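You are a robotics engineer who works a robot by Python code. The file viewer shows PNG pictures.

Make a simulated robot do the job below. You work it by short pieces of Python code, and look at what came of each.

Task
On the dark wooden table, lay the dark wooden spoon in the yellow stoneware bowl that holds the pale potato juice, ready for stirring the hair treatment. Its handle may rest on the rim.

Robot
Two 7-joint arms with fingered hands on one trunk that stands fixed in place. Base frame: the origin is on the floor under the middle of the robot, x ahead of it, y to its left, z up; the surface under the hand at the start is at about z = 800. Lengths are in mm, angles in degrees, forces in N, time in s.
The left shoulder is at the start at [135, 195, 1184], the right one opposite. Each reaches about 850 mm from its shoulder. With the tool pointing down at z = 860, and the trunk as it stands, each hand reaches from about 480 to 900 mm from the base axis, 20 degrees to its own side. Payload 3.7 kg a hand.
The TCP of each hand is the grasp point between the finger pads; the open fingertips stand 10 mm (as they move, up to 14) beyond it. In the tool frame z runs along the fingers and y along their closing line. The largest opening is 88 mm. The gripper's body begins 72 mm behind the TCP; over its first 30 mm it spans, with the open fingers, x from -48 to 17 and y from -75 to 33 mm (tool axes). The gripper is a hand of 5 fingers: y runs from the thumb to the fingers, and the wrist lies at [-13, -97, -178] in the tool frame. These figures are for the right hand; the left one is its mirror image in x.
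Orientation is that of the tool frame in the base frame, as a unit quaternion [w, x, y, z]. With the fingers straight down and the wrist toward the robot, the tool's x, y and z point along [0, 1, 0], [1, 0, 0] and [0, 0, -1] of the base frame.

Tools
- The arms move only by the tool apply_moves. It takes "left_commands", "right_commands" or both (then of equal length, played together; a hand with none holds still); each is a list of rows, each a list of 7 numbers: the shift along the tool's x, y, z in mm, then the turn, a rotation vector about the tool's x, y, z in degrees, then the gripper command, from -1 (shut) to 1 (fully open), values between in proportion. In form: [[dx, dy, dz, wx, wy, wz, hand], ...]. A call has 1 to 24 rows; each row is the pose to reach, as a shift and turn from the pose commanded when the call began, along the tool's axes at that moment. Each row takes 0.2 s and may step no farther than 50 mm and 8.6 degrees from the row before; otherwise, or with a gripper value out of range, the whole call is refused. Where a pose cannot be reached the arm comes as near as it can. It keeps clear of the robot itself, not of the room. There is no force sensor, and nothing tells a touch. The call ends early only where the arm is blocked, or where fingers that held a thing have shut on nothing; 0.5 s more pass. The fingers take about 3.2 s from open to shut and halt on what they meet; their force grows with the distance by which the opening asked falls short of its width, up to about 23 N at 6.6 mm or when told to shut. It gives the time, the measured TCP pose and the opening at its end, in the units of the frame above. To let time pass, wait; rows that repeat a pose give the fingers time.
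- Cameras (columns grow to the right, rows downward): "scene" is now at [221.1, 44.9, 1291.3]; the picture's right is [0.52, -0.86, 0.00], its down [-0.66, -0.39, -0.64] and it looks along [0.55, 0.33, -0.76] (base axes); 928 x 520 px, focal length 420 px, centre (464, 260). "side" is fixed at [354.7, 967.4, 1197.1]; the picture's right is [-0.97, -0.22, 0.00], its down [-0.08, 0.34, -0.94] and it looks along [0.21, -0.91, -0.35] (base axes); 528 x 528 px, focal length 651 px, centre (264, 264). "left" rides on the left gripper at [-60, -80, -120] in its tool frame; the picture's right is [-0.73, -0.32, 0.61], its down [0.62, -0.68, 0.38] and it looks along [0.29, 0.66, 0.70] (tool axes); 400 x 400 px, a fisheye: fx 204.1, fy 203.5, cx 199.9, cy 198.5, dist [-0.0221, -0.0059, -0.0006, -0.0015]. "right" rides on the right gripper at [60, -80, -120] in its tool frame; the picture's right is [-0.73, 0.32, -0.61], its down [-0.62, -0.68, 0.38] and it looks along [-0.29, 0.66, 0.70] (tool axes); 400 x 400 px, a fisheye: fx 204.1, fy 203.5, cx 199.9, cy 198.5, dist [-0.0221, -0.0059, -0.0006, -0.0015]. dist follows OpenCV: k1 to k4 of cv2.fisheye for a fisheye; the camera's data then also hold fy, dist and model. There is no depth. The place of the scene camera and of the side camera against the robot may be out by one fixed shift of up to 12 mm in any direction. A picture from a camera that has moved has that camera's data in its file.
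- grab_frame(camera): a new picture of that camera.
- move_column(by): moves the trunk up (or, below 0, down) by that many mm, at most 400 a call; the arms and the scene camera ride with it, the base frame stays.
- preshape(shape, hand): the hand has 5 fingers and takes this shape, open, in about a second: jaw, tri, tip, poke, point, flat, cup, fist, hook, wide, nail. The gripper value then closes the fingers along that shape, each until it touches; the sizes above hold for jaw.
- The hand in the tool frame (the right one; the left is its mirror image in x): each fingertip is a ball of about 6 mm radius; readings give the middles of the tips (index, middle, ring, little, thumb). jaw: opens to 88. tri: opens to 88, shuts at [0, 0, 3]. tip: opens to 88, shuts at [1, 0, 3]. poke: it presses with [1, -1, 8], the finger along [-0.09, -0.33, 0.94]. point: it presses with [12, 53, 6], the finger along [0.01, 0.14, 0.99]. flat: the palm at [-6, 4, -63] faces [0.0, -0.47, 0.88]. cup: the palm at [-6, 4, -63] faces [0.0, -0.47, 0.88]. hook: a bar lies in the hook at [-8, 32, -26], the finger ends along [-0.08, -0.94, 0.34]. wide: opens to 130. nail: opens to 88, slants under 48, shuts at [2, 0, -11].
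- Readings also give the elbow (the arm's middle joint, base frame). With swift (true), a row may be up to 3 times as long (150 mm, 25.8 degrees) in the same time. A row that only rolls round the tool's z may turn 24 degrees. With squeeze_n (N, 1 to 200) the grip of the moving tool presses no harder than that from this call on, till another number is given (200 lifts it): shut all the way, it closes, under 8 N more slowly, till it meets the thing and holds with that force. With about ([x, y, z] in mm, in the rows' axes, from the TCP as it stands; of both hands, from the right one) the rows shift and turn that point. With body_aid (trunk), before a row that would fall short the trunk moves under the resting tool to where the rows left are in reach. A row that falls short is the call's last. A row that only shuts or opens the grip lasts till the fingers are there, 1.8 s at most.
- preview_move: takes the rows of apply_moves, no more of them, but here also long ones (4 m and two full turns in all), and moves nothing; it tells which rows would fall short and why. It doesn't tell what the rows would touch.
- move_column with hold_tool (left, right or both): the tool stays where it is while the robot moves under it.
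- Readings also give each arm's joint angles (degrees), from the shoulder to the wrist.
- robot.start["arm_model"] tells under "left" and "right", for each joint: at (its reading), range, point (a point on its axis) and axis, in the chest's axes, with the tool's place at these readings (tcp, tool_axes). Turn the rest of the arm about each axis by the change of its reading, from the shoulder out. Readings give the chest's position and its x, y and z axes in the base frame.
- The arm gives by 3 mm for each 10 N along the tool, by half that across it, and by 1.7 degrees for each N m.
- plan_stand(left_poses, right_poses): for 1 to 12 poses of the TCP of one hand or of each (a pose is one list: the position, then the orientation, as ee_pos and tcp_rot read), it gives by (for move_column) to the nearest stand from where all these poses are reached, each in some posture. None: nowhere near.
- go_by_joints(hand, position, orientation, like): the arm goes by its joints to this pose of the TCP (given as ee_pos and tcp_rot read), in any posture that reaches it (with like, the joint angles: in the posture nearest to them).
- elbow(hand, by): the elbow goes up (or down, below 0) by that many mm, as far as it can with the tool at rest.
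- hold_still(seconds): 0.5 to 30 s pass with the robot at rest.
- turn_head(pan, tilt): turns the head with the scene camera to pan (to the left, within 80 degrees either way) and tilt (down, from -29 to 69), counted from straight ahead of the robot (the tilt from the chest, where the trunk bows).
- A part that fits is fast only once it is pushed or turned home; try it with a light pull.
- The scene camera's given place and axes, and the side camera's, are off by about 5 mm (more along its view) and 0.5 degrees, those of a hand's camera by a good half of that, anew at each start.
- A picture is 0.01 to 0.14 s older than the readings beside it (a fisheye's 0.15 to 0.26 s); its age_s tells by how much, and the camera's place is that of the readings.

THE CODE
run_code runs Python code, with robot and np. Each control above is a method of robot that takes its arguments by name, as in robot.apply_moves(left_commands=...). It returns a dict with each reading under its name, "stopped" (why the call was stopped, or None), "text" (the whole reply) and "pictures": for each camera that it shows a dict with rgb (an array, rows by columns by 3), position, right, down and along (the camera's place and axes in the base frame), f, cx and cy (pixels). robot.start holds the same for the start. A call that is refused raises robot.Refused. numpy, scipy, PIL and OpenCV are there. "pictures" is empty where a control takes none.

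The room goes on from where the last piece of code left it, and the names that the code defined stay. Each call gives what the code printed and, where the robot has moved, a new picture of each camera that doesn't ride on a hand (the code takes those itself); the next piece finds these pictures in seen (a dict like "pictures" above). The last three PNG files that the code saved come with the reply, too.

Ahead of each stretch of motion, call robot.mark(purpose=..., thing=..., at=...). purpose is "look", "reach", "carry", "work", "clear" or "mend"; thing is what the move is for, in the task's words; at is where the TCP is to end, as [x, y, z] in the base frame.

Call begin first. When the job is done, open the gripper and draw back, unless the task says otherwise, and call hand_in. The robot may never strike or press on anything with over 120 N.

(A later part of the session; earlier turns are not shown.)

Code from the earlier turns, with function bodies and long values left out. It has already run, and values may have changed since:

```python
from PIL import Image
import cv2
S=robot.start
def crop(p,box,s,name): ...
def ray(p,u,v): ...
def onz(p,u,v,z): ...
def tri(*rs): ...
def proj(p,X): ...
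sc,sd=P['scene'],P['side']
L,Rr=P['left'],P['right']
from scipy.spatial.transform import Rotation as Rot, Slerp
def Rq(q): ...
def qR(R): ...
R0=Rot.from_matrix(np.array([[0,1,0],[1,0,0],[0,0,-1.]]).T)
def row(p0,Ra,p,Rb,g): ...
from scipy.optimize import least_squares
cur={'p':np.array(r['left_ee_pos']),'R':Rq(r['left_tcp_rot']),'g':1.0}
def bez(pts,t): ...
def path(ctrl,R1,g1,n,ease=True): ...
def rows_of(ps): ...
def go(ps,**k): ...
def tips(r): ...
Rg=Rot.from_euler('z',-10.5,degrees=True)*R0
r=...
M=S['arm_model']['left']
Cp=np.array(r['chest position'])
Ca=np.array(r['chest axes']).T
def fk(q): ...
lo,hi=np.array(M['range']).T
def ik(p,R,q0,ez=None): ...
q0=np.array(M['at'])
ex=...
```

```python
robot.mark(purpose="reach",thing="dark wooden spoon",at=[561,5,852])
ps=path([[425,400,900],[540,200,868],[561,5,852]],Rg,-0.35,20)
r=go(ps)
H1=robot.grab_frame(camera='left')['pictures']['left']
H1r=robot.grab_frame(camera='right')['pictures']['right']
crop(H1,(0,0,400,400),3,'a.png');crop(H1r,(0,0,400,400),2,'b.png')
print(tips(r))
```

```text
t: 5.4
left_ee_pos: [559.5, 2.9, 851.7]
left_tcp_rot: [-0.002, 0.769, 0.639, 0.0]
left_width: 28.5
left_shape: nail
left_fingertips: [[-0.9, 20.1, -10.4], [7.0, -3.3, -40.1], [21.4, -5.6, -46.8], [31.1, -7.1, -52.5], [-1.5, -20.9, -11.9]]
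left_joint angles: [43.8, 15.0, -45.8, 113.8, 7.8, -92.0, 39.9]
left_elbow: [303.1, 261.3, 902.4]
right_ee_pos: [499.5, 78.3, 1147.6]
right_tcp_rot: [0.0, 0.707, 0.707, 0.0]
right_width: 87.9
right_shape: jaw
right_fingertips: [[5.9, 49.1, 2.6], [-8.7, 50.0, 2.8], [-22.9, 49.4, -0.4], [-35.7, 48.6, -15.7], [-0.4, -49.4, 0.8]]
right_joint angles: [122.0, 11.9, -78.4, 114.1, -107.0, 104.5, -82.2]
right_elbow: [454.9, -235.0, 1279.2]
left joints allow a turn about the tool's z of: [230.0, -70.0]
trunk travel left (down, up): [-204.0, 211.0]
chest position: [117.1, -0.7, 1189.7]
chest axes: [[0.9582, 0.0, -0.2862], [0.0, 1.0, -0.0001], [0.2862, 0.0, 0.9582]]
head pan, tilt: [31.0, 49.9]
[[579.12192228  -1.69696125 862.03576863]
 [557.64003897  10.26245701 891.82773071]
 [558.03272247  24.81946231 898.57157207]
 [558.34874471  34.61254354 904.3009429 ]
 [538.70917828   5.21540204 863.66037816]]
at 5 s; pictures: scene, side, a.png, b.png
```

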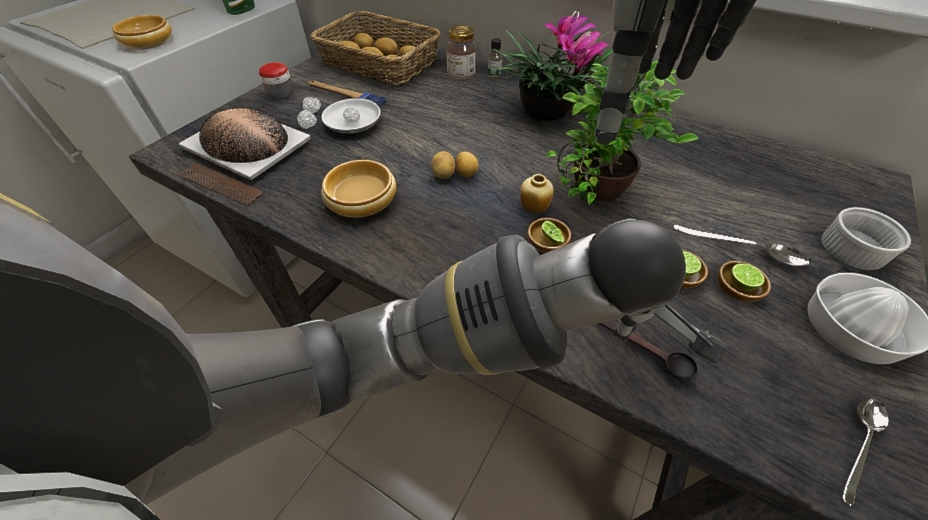

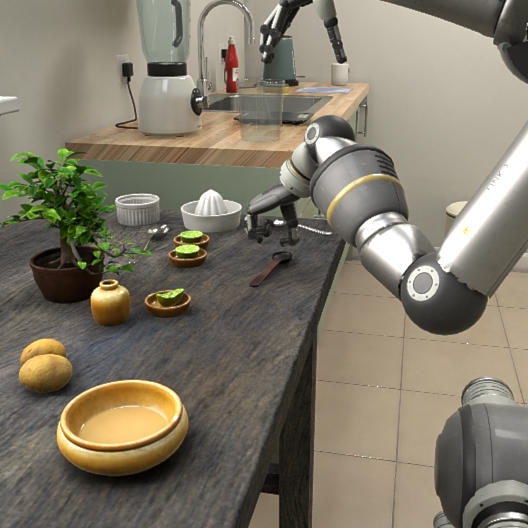

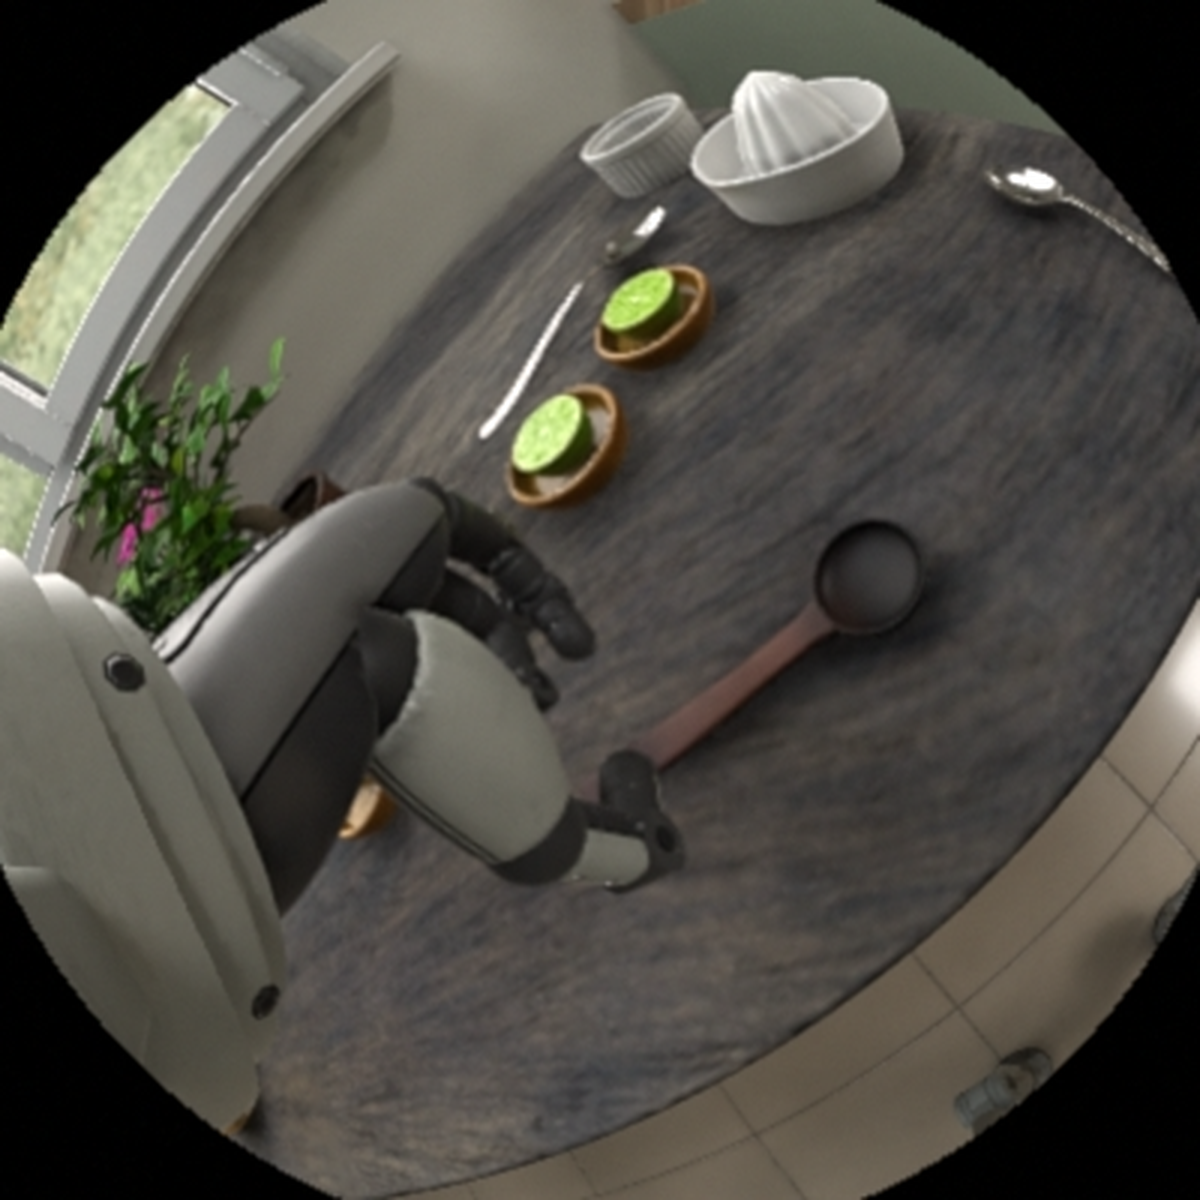

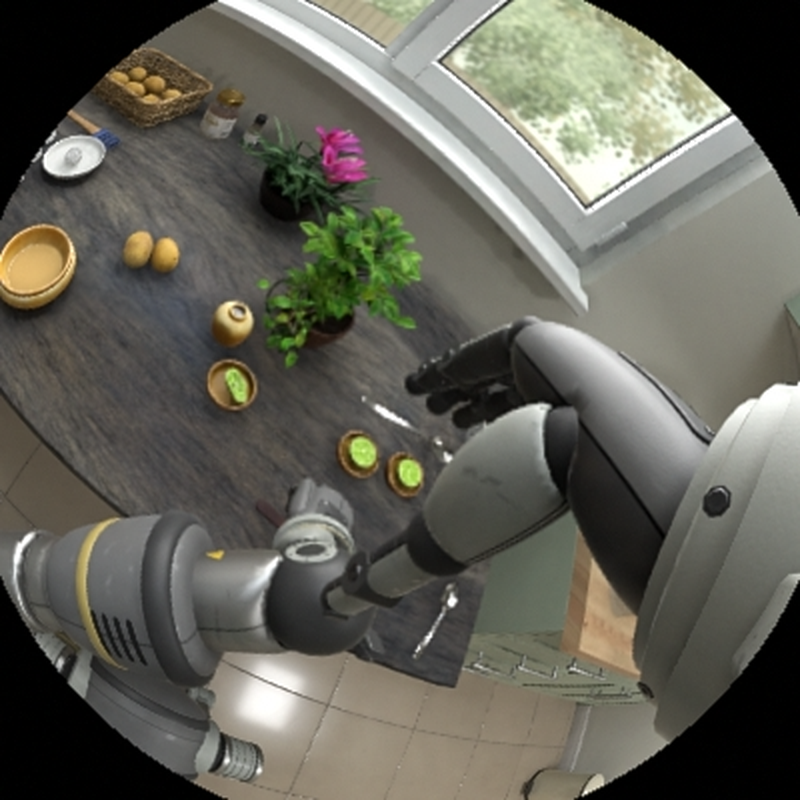

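```python
r1=r;T1=tips(r);sd1=seen['side'];sc1=seen['scene']
from PIL import ImageDraw
def cropo(p,box,s,name,X=None,gam=1.0,rad=None):
    a=(255*(p['rgb']/255.)**gam).astype('uint8')
    im=Image.fromarray(a).crop(box);im=im.resize((im.width*s,im.height*s),Image.BICUBIC)
    d=ImageDraw.Draw(im)
    if X is not None:
        for x,(u,v) in zip(np.atleast_2d(X),proj(p,X)):
            u=(u-box[0])*s;v=(v-box[1])*s;d.ellipse([u-2,v-2,u+2,v+2],fill='red')
            if rad:
                q=rad*p['f']/np.linalg.norm(x-p['position'])*s;d.ellipse([u-q,v-q,u+q,v+q],outline='lime')
    im.save(name)
cropo(H1,(160,160,320,300),7,'a.png',T1[[0,4]],0.7,6)
cropo(sd1,(235,205,315,295),12,'b.png',T1[[0,4]],0.7,6)
cropo(sc1,(590,295,710,390),9,'c.png',T1[[0,4]],0.7,6)
print({a:b for a,b in H1.items() if a!='rgb'})
print(tri(ray(H1,869/3,577/3),ray(sd,230+52.2,230+26.2)))
print(tri(ray(H1,869/3,577/3),ray(L,265+922/8,40+355/8)))
print(tri(ray(H1,547/3,433/3),ray(L,265+580/8,40+222/8)))
print(tri(ray(H1,547/3,433/3),ray(Rr,181.7,226)))
```

```text
{'position': array([469.9, -41.3, 974.2]), 'right': array([-0.4506, -0.6541, -0.6076]), 'down': array([-0.558 ,  0.7376, -0.3803]), 'along': array([ 0.6968,  0.1676, -0.6974]), 'f': 204.1, 'cx': 199.9, 'cy': 198.5, 'fy': 203.5, 'dist': array([-0.0221, -0.0059, -0.0006, -0.0015]), 'model': 'fisheye', 'age_s': 0.216}
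(array([557.3, -68.7, 815.4]), [np.float64(4.9), np.float64(4.9)])
(array([552. , -67.6, 819.5]), [np.float64(2.1), np.float64(2.1)])
(array([715.1, -35.2, 826.9]), [np.float64(1.3), np.float64(1.3)])
(array([712.5, -32.9, 825.2]), [np.float64(2.5), np.float64(2.5)])
at 5 s; pictures: a.png, b.png, c.png
```

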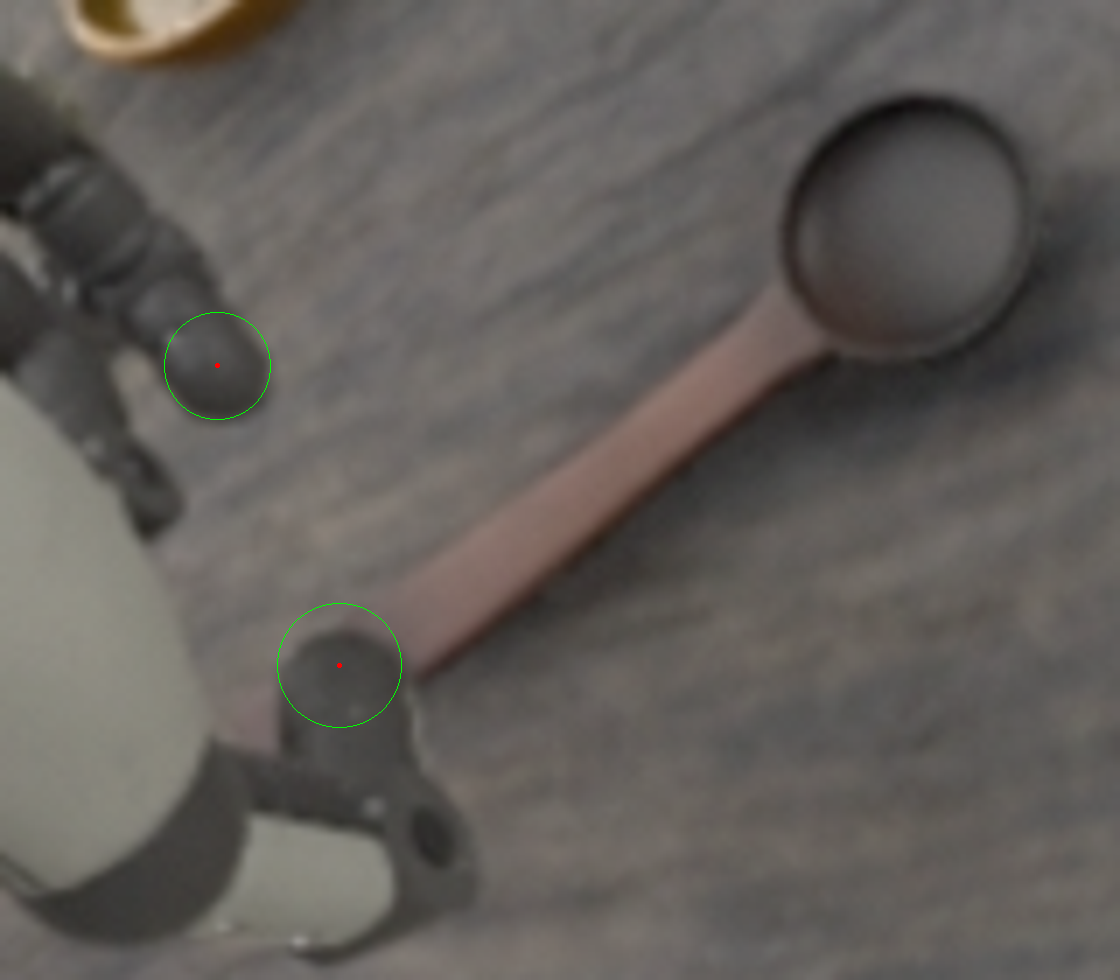

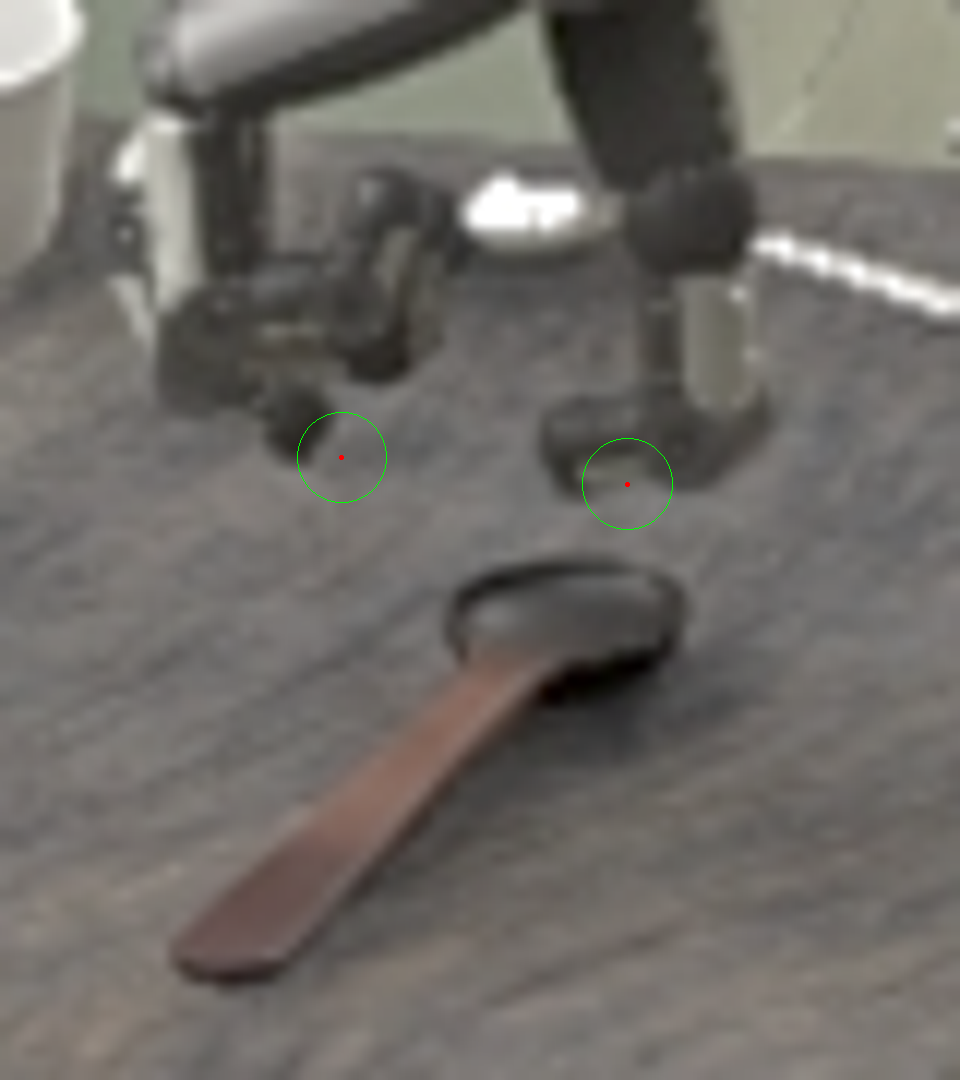

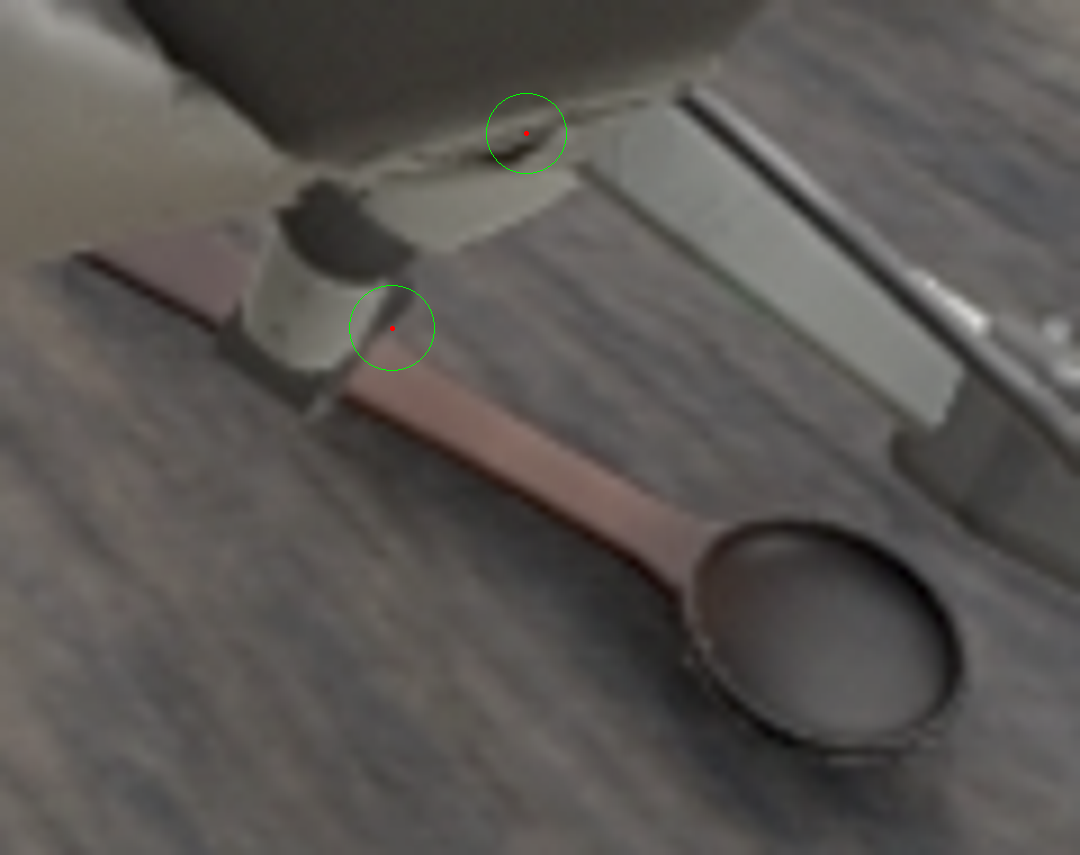

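```python
def sheet(items,name,h=14,s=10):
    W=5;H=(len(items)+W-1)//W
    out=Image.new('RGB',(W*2*h*s,H*2*h*s))
    for i,(p,u,v) in enumerate(items):
        a=(255*(p['rgb']/255.)**0.8).astype('uint8')
        im=Image.fromarray(a).crop((u-h,v-h,u+h,v+h)).resize((2*h*s,2*h*s),Image.BICUBIC)
        d=ImageDraw.Draw(im);d.ellipse([h*s-2,h*s-2,h*s+2,h*s+2],fill='red');d.text((3,3),f'{i} {u},{v}',fill='yellow');d.rectangle([0,0,2*h*s,2*h*s],outline='white')
        out.paste(im,((i%W)*2*h*s,(i//W)*2*h*s))
    out.save(name)
T0=tips(S);T0r=np.array(S['right_ee_pos'])+Rq(S['right_tcp_rot']).apply(np.array(S['right_fingertips']))
for n,p in (('sc',sc),('sd',sd),('L',L),('R',Rr)): print(n,proj(p,T0[[0,4]]).round(1).tolist(),proj(p,T0r[[0,4]]).round(1).tolist())
def it(p,X): u,v=proj(p,X)[0].round().astype(int);return (p,int(u),int(v))
sheet([it(sc,T0[0]),it(sc,T0[4]),it(sc,T0r[0]),it(sc,T0r[4]),it(sd,T0[4]),it(sd1,T0r[4]),it(L,T0[0]),it(L,T0[4]),it(Rr,T0r[0]),it(Rr,T0r[4]),(sc,538,178),(sd,109,284),(Rr,119,156),(L,283,95)],'a.png')
def lime(p,u,v,h):
    a=p['rgb'][v-h:v+h,u-h:u+h].astype(float)
    g=(a[...,1]>a[...,0]+5)&(a[...,1]>a[...,2]+30)
    m=g&(a[...,1]>0.72*np.percentile(a[...,1][g],85))
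    n,lab=cv2.connectedComponents(m.astype('uint8'));m=lab==lab[h,h]
    yy,xx=np.nonzero(m);return (u-h+xx.mean()+.5,v-h+yy.mean()+.5)
l1={'sc':lime(sc,685,261,22),'sd':lime(sd,188,249,16),'R':lime(Rr,181,226,11),'L':lime(L,337,68,9),'H1':lime(H1,182,144,20)}
l2={'sc':lime(sc,748,274,22),'sd':lime(sd,191,234,16),'R':lime(Rr,205,236,11),'L':lime(L,344,57,9),'H1':lime(H1,213,100,20)}
print(l1,l2)
```

```text
sc [[152.5, 55.0], [28.9, 100.8]] [[649.3, 73.9], [615.8, 141.8]]
sd [[339.1, 135.2], [483.3, 139.6]] [[271.2, 63.2], [345.9, 62.5]]
L [[193.6, 191.3], [232.8, 295.1]] [[326.5, -3.7], [368.7, 5.1]]
R [[-47.7, 88.4], [-52.4, 139.1]] [[209.0, 189.6], [172.7, 293.4]]
{'sc': (np.float64(685.9182590233546), np.float64(262.31104033970274)), 'sd': (np.float64(187.43197278911563), np.float64(248.92176870748298)), 'R': (np.float64(181.65217391304347), np.float64(225.97101449275362)), 'L': (np.float64(337.3363636363636), np.float64(67.77272727272728)), 'H1': (np.float64(182.24084507042252), np.float64(144.22112676056338))} {'sc': (np.float64(748.2816764132554), np.float64(274.96588693957113)), 'sd': (np.float64(191.468), np.float64(234.244)), 'R': (np.float64(205.09821428571428), np.float64(236.38392857142858)), 'L': (np.float64(344.0853658536585), np.float64(57.3780487804878)), 'H1': (np.float64(212.58303249097474), np.float64(99.7274368231047))}
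at 5 s; pictures: a.png
```

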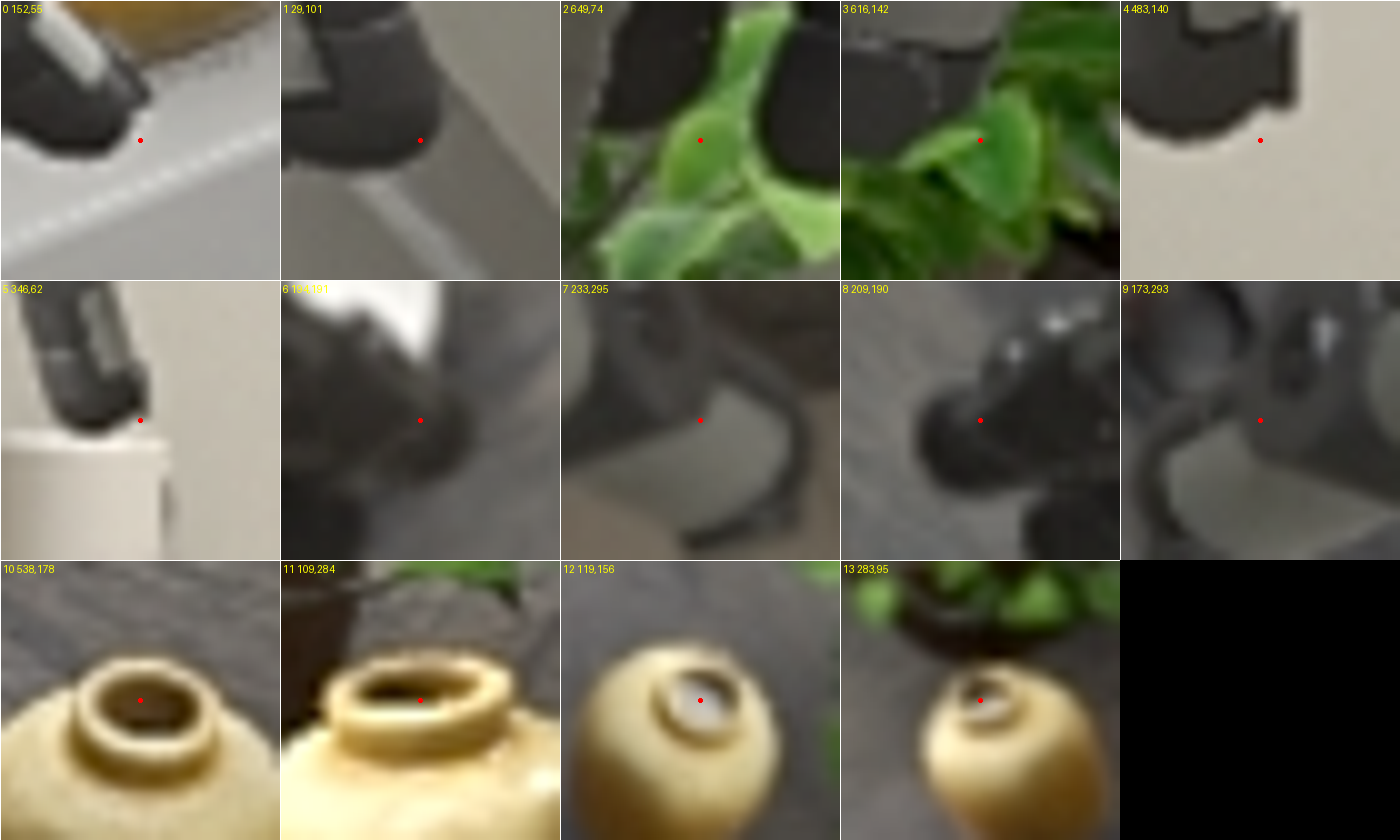

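```python
cams={'sc':(sc,0),'sd':(sd,1),'R':(Rr,2),'L':(L,3),'H1':(H1,3)}
obs={'l1':l1,'l2':l2,
'head':{'sc':(681.7,365.5),'sd':(282.2,256.3),'R':(166,284.2),'L':(380.25,84.4),'H1':(290,192.3)},
'neck':{'H1':(275,204.6),'sd':(277.3,259.6),'sc':(667.8,357.5)},
'end':{'sc':(592.3,314.2),'sd':(253.3,285.5),'R':(129,251.2),'L':(358.75,101.5)},
'vase':{'sc':(538.8,178.4),'sd':(109,283),'R':(119.2,156.1),'L':(283.6,94.8)},
'bowl':{'sc':(300+455/8,140+333/8-0.9),'sd':(40+487/6+1,360+322/6-2.3),'L':(215+353/12,150+387/12-.7),'R':(16,130.5)}}
known=[('sd',T1[0],(260,240.4),0.7),('sd',T1[4],(283.6,242.1),0.8),('H1',T1[0],(160+216/7,160+367/7),1),('H1',T1[4],(160+340/7,160+688/7),2),
('sd',T0[4],(475.5,133),2),('sd',T0r[4],(341.3,59.5),1),('sc',T0[0],(146,51.5),2),('sc',T0[4],(20,95),3),('sc',T0r[4],(607,133),3),('R',T0r[0],(208,192),1.5),('L',T0[0],(193.5,192),1.5)]
def corr(p,c):
    B=np.array([p['right'],p['down'],p['along']]).T
    q=dict(p);q['position']=p['position']+B@c[:3];B2=B@Rot.from_rotvec(np.radians(c[3:])).as_matrix()
    q['right'],q['down'],q['along']=B2.T;return q
names=list(obs)
X0=np.array([tri(*[ray(cams[k][0],*uv) for k,uv in obs[n].items()])[0] for n in names])
sig=np.array([[7,7,9,.4,.4,.4]]*2+[[2,2,3,.25,.25,.25]]*2)
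def res(x):
    C=x[:24].reshape(4,6);X=x[24:].reshape(-1,3)
    cc={k:corr(p,C[i]) for k,(p,i) in cams.items()}
    e=list((C/sig).ravel())
    for n,xx in zip(names,X):
        for k,uv in obs[n].items(): e+=list((proj(cc[k],xx)[0]-uv)/(1.0 if n=='bowl' else 0.5))
    for k,xx,uv,s in known: e+=list((proj(cc[k],xx)[0]-uv)/s)
    return np.array(e)
s=least_squares(res,np.r_[np.zeros(24),X0.ravel()])
C=s.x[:24].reshape(4,6);print(C.round(2));sdv=np.sqrt(np.diag(np.linalg.inv(s.jac.T@s.jac)))[24:].reshape(-1,3)
for n,x,d in zip(names,s.x[24:].reshape(-1,3),sdv):print(n,x.round(1),d.round(1))
print(np.sqrt((s.fun**2).mean()),np.abs(s.fun).max())
cc={k:corr(p,C[i]) for k,(p,i) in cams.items()}
def ortho(p,xr,yr,z,st=1.0):
    xs=np.arange(xr[1],xr[0],-st);ys=np.arange(yr[1],yr[0],-st)
    XX,YY=np.meshgrid(xs,ys,indexing='ij');uv=proj(p,np.c_[XX.ravel(),YY.ravel(),np.full(XX.size,z)])-0.5
    return cv2.remap(p['rgb'],uv[:,0].reshape(XX.shape).astype('f'),uv[:,1].reshape(XX.shape).astype('f'),cv2.INTER_CUBIC)
def hp(a):
    g=a.astype('f').mean(2);g=cv2.GaussianBlur(g,(0,0),1.5)-cv2.GaussianBlur(g,(0,0),7);return (g-g.mean())/g.std()
for a,b in (('sc','H1'),('sd','H1'),('sc','sd'),('R','H1')):
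  for reg in (((590,670),(-130,-20)),((505,535),(-120,10)),((520,640),(-200,-100))):
    zs=np.arange(790,815,.5);v=[(hp(ortho(cc[a],*reg,z))*hp(ortho(cc[b],*reg,z))).mean() for z in zs]
    print(a,b,reg,zs[np.argmax(v)],round(max(v),2))
```

```text
[[ 4.62  4.12  1.73 -0.03 -0.05  0.22]
 [ 4.91  4.55 -1.2  -0.03  0.09 -0.16]
 [ 0.85 -1.65  1.64 -0.09  0.32  0.2 ]
 [-0.6  -0.43  4.46 -0.05  0.12  0.23]]
l1 [714.7 -34.3 824.6] [1.2 0.8 1. ]
l2 [ 734.8 -114.   824.8] [1.3 1.  1.1]
head [554.5 -67.6 813.4] [0.9 0.8 1.2]
neck [558.6 -51.  811.8] [0.9 0.7 1.2]
end [576.7  51.1 804. ] [0.9 0.9 1.1]
vase [740.3 212.  856.6] [1.3 1.  1.2]
bowl [601.6 475.3 840.3] [1.6 1.6 1.8]
0.4709464211622203 1.4873587266573427
sc H1 ((590, 670), (-130, -20)) 800.0 0.97
sc H1 ((505, 535), (-120, 10)) 800.0 0.98
sc H1 ((520, 640), (-200, -100)) 801.5 0.96
sd H1 ((590, 670), (-130, -20)) 800.0 0.9
sd H1 ((505, 535), (-120, 10)) 800.5 0.93
sd H1 ((520, 640), (-200, -100)) 801.5 0.56
sc sd ((590, 670), (-130, -20)) 800.0 0.91
sc sd ((505, 535), (-120, 10)) 800.5 0.92
sc sd ((520, 640), (-200, -100)) 801.0 0.53
R H1 ((590, 670), (-130, -20)) 800.0 0.66
R H1 ((505, 535), (-120, 10)) 796.0 0.4
R H1 ((520, 640), (-200, -100)) 795.0 0.04
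at 5 s; pictures: none, as the robot has not moved
```

```python
hd=np.array([554.5,-67.6,813.4]);en=np.array([576.7,51.1,804.])
ax=en-hd;ax[2]=0;ax/=np.linalg.norm(ax);nx=np.array([ax[1],-ax[0],0])
def onplane(p,u,v,o0,n):
    o,d=ray(p,u,v);return o+d*((o0-o)@n)/(d@n)
for a,b in (((775,282),(828,345)),((700,355),(745,398)),((600,437),(645,482)),((500,512),(548,568)),((400,590),(450,652))):
    a=np.array(a)/7+160;b=np.array(b)/7+160
    m=onplane(cc['H1'],*((a+b)/2),hd,nx);w=(onz(cc['H1'],*a,m[2])-onz(cc['H1'],*b,m[2]))@nx
    print(m.round(1),'s',round((m-hd)@ax,1),'w',round(w,1))
for uv in ((1035,215),(915,93),(783,235),(900,360),(1005,135)): 
    x=onz(cc['H1'],*(np.array(uv)/7+160),813.4);print(x.round(1),np.linalg.norm(x-hd).round(1))
rim={'sd':[(40+u/6,360+v/6) for u,v in [(142,365),(200,250),(350,165),(560,128),(720,155),(830,270),(810,355),(700,445),(560,500),(400,517),(250,490),(170,440)]],
'sc':[(300+u/8,140+v/8) for u,v in [(190,360),(240,260),(350,195),(500,163),(640,195),(722,290),(690,380),(580,460),(420,502),(270,472)]],
'L':[(215+u/12,150+v/12) for u,v in [(120,440),(170,290),(280,190),(400,155),(520,205),(580,330),(550,455),(465,553),(330,617),(220,612),(145,550)]]}
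jc={'sd':[(40+u/6,360+v/6) for u,v in [(232,445),(258,398),(340,330),(440,295),(550,277),(660,290),(730,325),(768,365)]],
'sc':[(300+u/8,140+v/8) for u,v in [(278,430),(310,360),(400,298),(520,280),(620,305),(675,360)]],
'L':[(215+u/12,150+v/12) for u,v in [(218,470),(250,365),(330,285),(430,252),(520,280),(565,350),(240,560)]]}
def circ(o,x0):
    def f(x): return [np.linalg.norm(onz(cc[k],u,v,x[2])[:2]-x[:2])-x[3] for k in o for u,v in o[k]]
    s=least_squares(f,x0);return s.x.round(1),np.std(s.fun).round(2)
print(circ(rim,[600,475,840,55]),circ(jc,[600,475,815,45]))
```

```text
[557.7 -50.4 813.4] s 17.5 w 11.7
[560.  -37.9 813.5] s 30.2 w 8.8
[563.1 -21.5 812.4] s 46.9 w 9.2
[566.3  -4.6 810.9] s 64.1 w 11.1
[569.7  13.8 808.7] s 82.8 w 12.4
[542.1 -78.3 813.4] 16.4
[566.1 -82.  813.4] 18.5
[567.3 -56.5 813.4] 17.0
[543.3 -54.1 813.4] 17.5
[552.2 -84.3 813.4] 16.8
(array([603. , 475.6, 840.5,  54.4]), np.float64(1.32)) (array([602.2, 475.1, 818. ,  43.2]), np.float64(1.0))
at 5 s; pictures: none, as the robot has not moved
```

```python
cur.update(p=np.array(r['left_ee_pos']),R=Rq(r['left_tcp_rot']))
G=[563.3,-20.9,800.8]
robot.mark(purpose="reach",thing="dark wooden spoon",at=G)
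r=go(path([[563,-20,835],G],Rg,-0.5,7))
H2=robot.grab_frame(camera='left')['pictures']['left'];sd2=robot.grab_frame(camera='side')['pictures']['side']
T2=tips(r);print(T2)
gp=hd+46*ax;gp[2]=812.5
cropo(corr(H2,C[3]),(150,160,310,300),7,'a.png',np.r_[T2[[0,4]],[gp,hd]],0.7,6)
cropo(corr(sd2,C[1]),(235,225,315,305),12,'b.png',np.r_[T2[[0,4]],[gp]],0.7)
```

```text
t: 7.1
left_ee_pos: [563.0, -19.1, 801.8]
left_tcp_rot: [0.002, 0.769, 0.639, -0.002]
left_width: 23.2
left_shape: nail
left_fingertips: [[-2.2, 17.7, -10.5], [7.4, -2.4, -39.1], [20.8, -6.1, -46.0], [30.2, -6.3, -51.6], [-2.4, -17.8, -11.8]]
left_joint angles: [41.7, 13.3, -49.5, 106.1, 3.8, -83.5, 42.3]
left_elbow: [291.1, 248.6, 895.1]
right_ee_pos: [499.5, 78.3, 1147.7]
right_tcp_rot: [0.0, 0.707, 0.707, 0.0]
right_width: 87.9
right_shape: jaw
right_fingertips: [[5.9, 49.1, 2.6], [-8.7, 50.0, 2.8], [-22.9, 49.4, -0.4], [-35.7, 48.6, -15.7], [-0.4, -49.4, 0.8]]
right_joint angles: [122.1, 11.9, -78.3, 114.1, -106.9, 104.5, -82.2]
right_elbow: [454.9, -235.0, 1279.2]
left joints allow a turn about the tool's z of: [220.0, -80.0]
trunk travel left (down, up): [-204.0, 211.0]
chest position: [117.3, -0.7, 1189.4]
chest axes: [[0.958, 0.0, -0.2869], [0.0, 1.0, -0.0001], [0.2869, 0.0, 0.958]]
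head pan, tilt: [31.0, 49.9]
[[580.00342606 -24.44443157 812.32143304]
 [562.01582691 -11.16550551 840.8564361 ]
 [560.83546199   2.72408067 847.67890886]
 [562.36286549  12.03318929 853.22575798]
 [545.06761896 -18.13378847 813.60407326]]
at 7 s; pictures: scene, side, a.png, b.png
```

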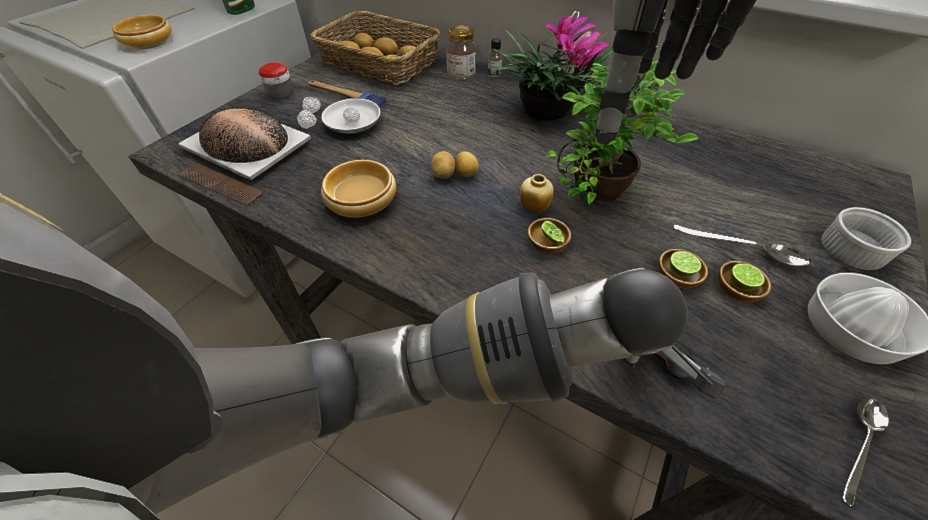

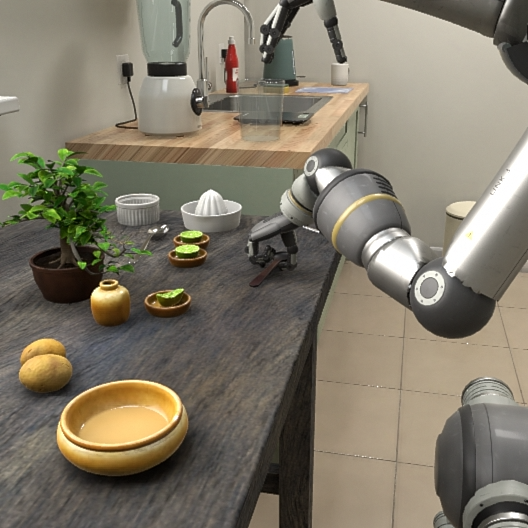

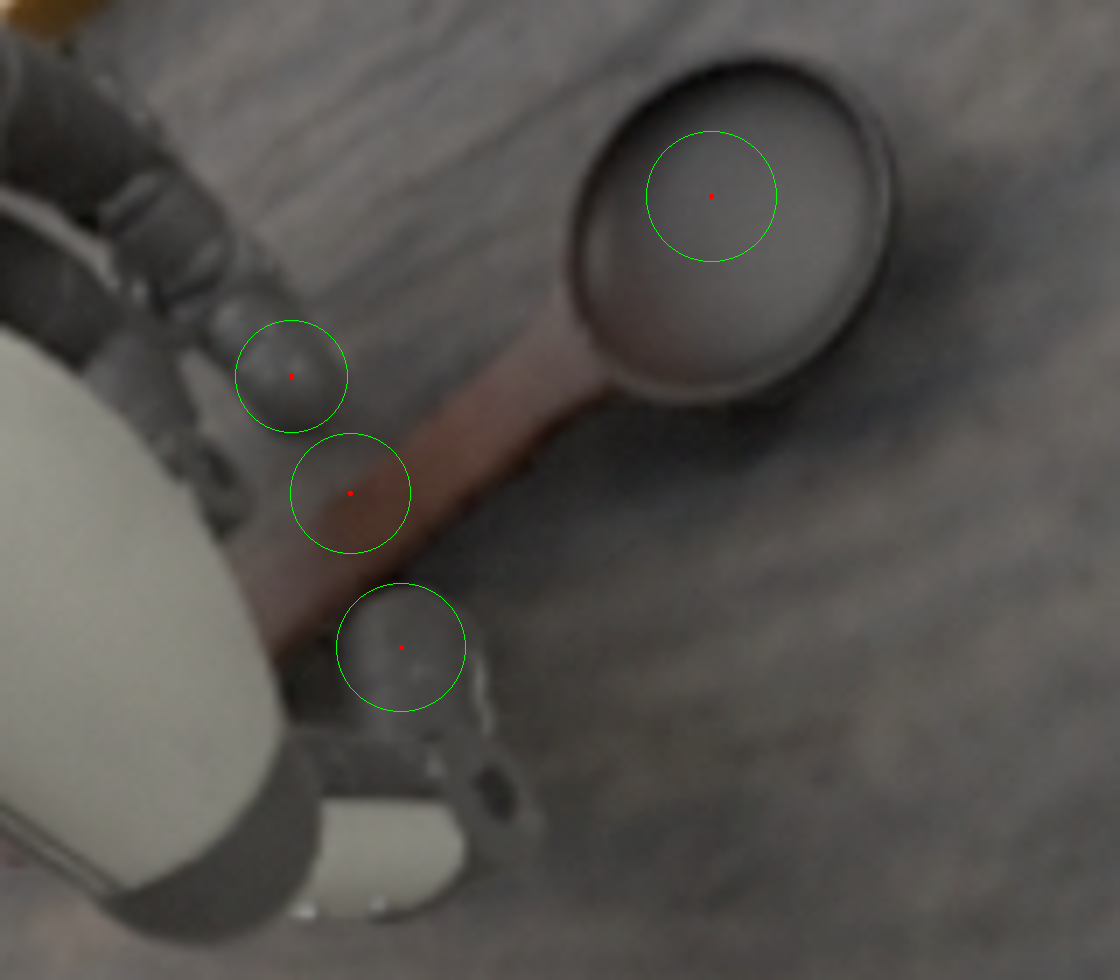

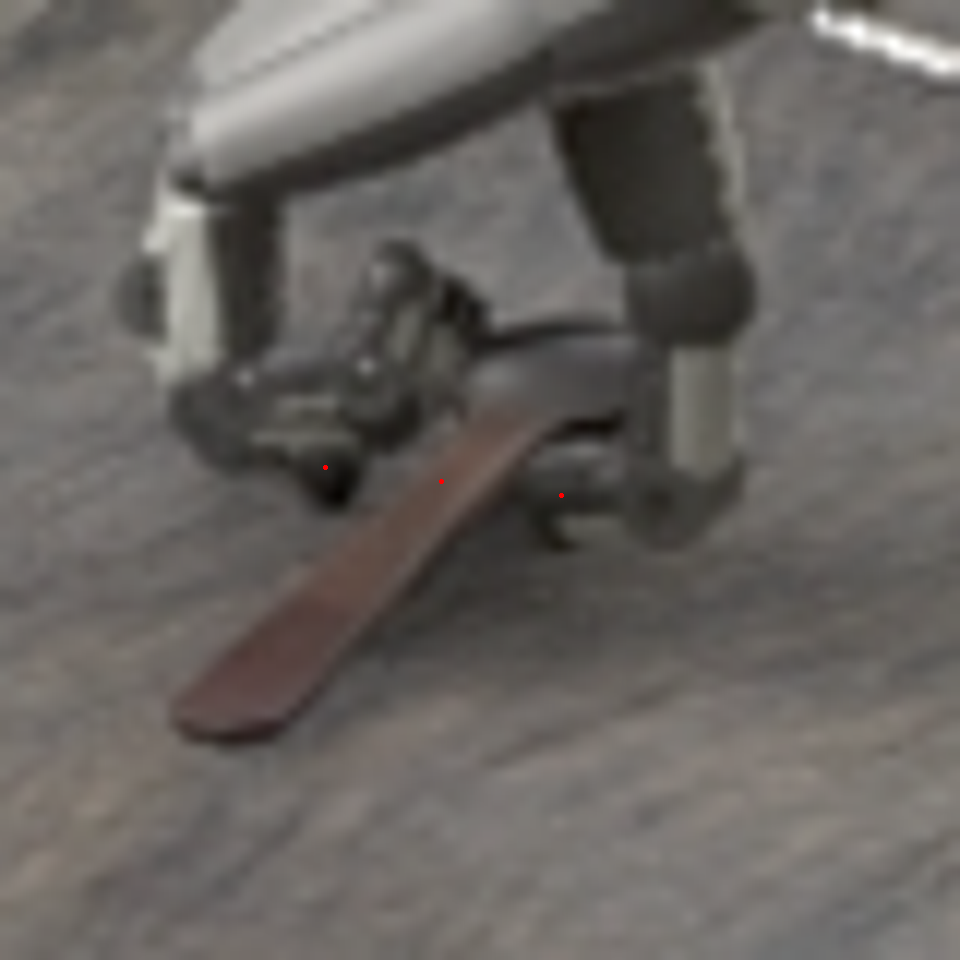

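```python
G2=cur['p']+np.array([-0.8,0,-1.6])
robot.mark(purpose="reach",thing="dark wooden spoon",at=[float(x) for x in G2])
r=go([(G2,Rg,-0.6),(G2,Rg,-1.0)],squeeze_n=6)
H3=robot.grab_frame(camera='left')['pictures']['left'];sd3=robot.grab_frame(camera='side')['pictures']['side']
T3=tips(r);print(T3);r3=r
cropo(corr(H3,C[3]),(150,160,310,300),7,'a.png',T3[[0,4]],0.7,6)
cropo(corr(sd3,C[1]),(235,225,315,305),12,'b.png',T3[[0,4]],0.7)
```

```text
t: 9.0
left_ee_pos: [564.1, -19.7, 801.3]
left_tcp_rot: [0.003, 0.769, 0.639, -0.002]
left_width: 5.9
left_shape: nail
left_fingertips: [[-3.0, 7.1, -9.8], [7.3, -3.8, -43.1], [21.1, -6.0, -50.2], [30.2, -7.5, -54.2], [-2.2, -11.5, -11.9]]
left_joint angles: [41.6, 13.2, -49.5, 106.0, 3.7, -83.4, 42.4]
left_elbow: [291.1, 248.6, 895.1]
right_ee_pos: [499.4, 78.3, 1147.7]
right_tcp_rot: [0.0, 0.707, 0.707, 0.0]
right_width: 87.9
right_shape: jaw
right_fingertips: [[5.9, 49.1, 2.6], [-8.7, 50.0, 2.8], [-22.9, 49.4, -0.4], [-35.7, 48.6, -15.7], [-0.4, -49.4, 0.8]]
right_joint angles: [122.1, 11.9, -78.4, 114.1, -106.9, 104.5, -82.2]
right_elbow: [454.9, -235.0, 1279.2]
left joints allow a turn about the tool's z of: [220.0, -80.0]
trunk travel left (down, up): [-204.0, 211.0]
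chest position: [117.2, -0.7, 1189.5]
chest axes: [[0.958, 0.0, -0.2866], [0.0, 1.0, 0.0], [0.2866, 0.0, 0.958]]
head pan, tilt: [31.0, 49.9]
[[570.52323309 -23.87886705 811.1350977 ]
 [561.6681998  -11.51872371 844.34059788]
 [562.02680157   2.50136242 851.34049715]
 [562.21534558  11.75062294 855.27440499]
 [552.38257599 -19.67185992 813.19122292]]
at 9 s; pictures: scene, side, a.png, b.png
```

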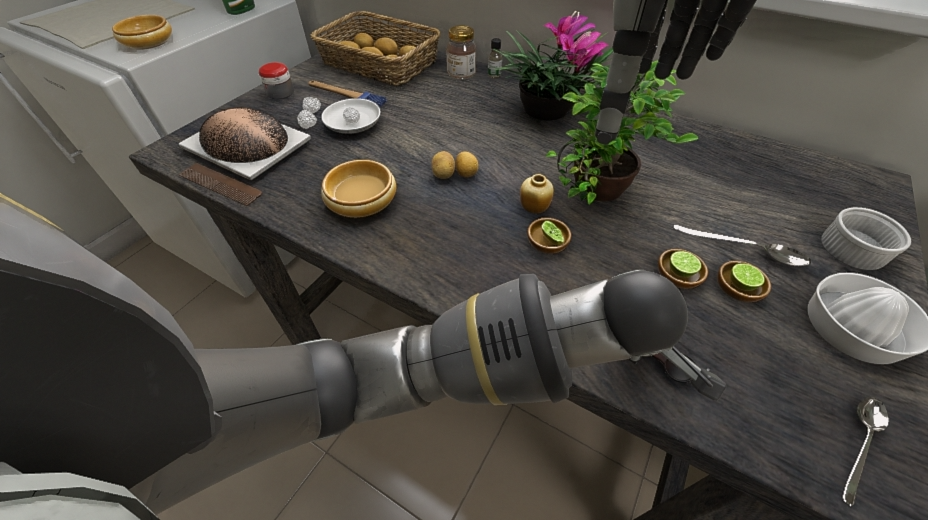

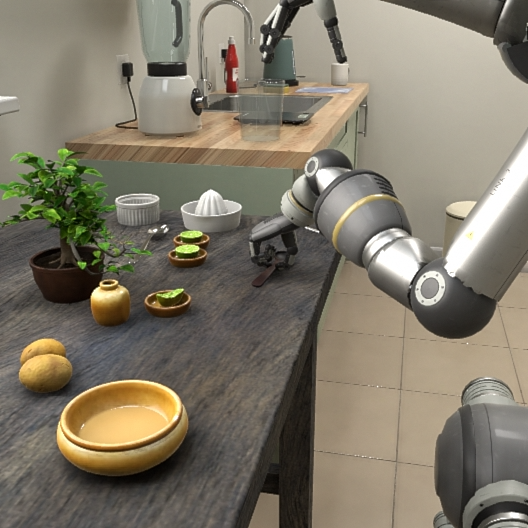

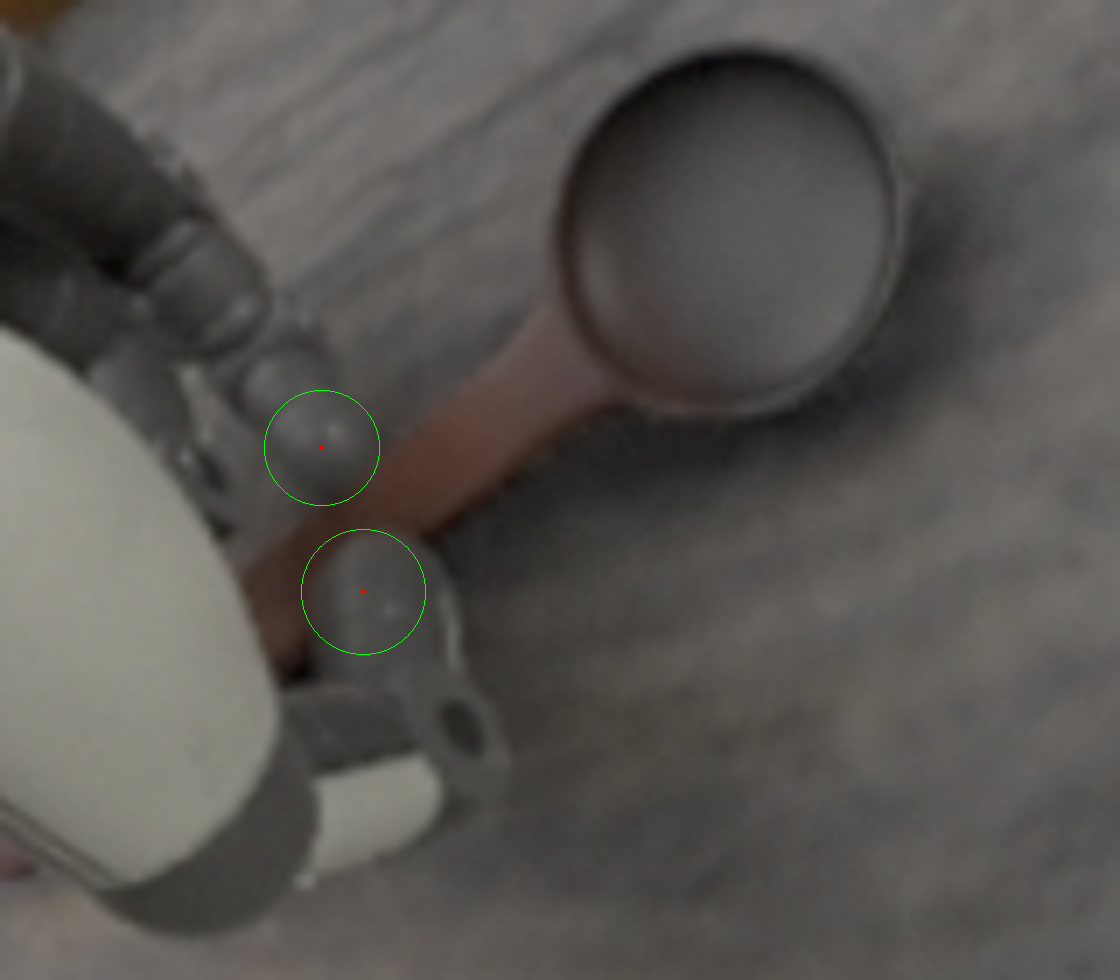

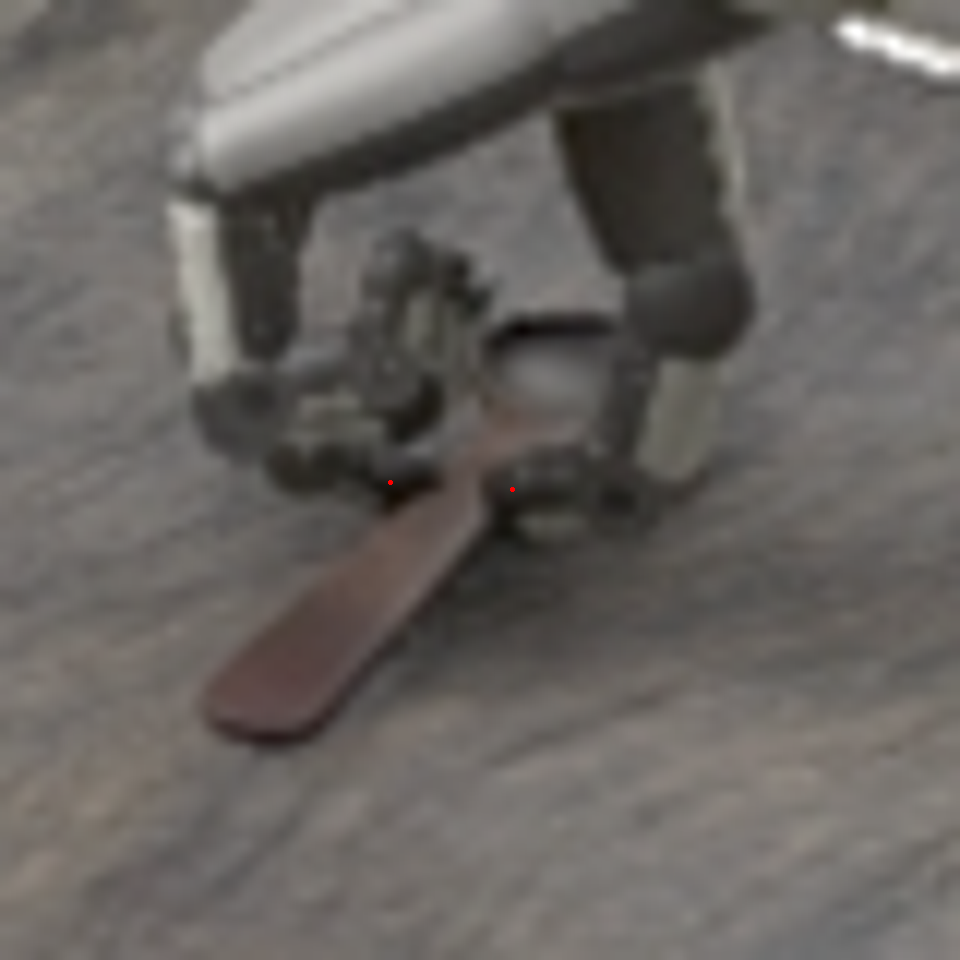

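```python
robot.mark(purpose="carry",thing="dark wooden spoon",at=[float(x) for x in G2+[0,0,36]])
r=go([(G2+[0,0,z],Rg,-1.0) for z in (5,12,20,28,36)])
H4=robot.grab_frame(camera='left')['pictures']['left'];sd4=robot.grab_frame(camera='side')['pictures']['side']
T4=tips(r);print(T4);r4=r
cropo(corr(H4,C[3]),(150,160,310,300),7,'a.png',T4[[0,4]],0.7,6)
cropo(corr(sd4,C[1]),(235,205,315,285),12,'b.png',T4[[0,4]],0.7)
```

```text
t: 10.4
left_ee_pos: [562.7, -19.9, 836.7]
left_tcp_rot: [0.003, 0.769, 0.639, -0.001]
left_width: 4.1
left_shape: nail
left_fingertips: [[-2.7, 5.5, -10.6], [7.2, -2.8, -49.2], [20.3, -3.3, -54.6], [29.9, -3.3, -59.5], [-2.6, -12.1, -11.3]]
left_joint angles: [43.8, 12.4, -48.0, 109.9, 5.4, -89.5, 41.2]
left_elbow: [304.9, 242.4, 902.1]
right_ee_pos: [499.5, 78.2, 1147.7]
right_tcp_rot: [0.0, 0.707, 0.707, 0.0]
right_width: 87.9
right_shape: jaw
right_fingertips: [[5.9, 49.1, 2.6], [-8.7, 50.0, 2.8], [-22.9, 49.4, -0.4], [-35.7, 48.6, -15.7], [-0.4, -49.4, 0.8]]
right_joint angles: [122.1, 11.9, -78.3, 114.1, -106.9, 104.5, -82.2]
right_elbow: [454.9, -235.0, 1279.2]
left joints allow a turn about the tool's z of: [220.0, -70.0]
trunk travel left (down, up): [-204.0, 211.0]
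chest position: [117.3, -0.8, 1189.4]
chest axes: [[0.958, 0.0, -0.2868], [0.0, 1.0, 0.0001], [0.2868, -0.0001, 0.958]]
head pan, tilt: [31.0, 49.9]
[[567.58827239 -23.49882444 847.33265046]
 [561.15269943 -12.01920952 885.8509817 ]
 [563.04741941   0.98249341 891.17881027]
 [564.79396774  10.44892947 896.02712515]
 [550.30257719 -20.1740352  847.9733674 ]]
at 10 s; pictures: scene, side, a.png, b.png
```

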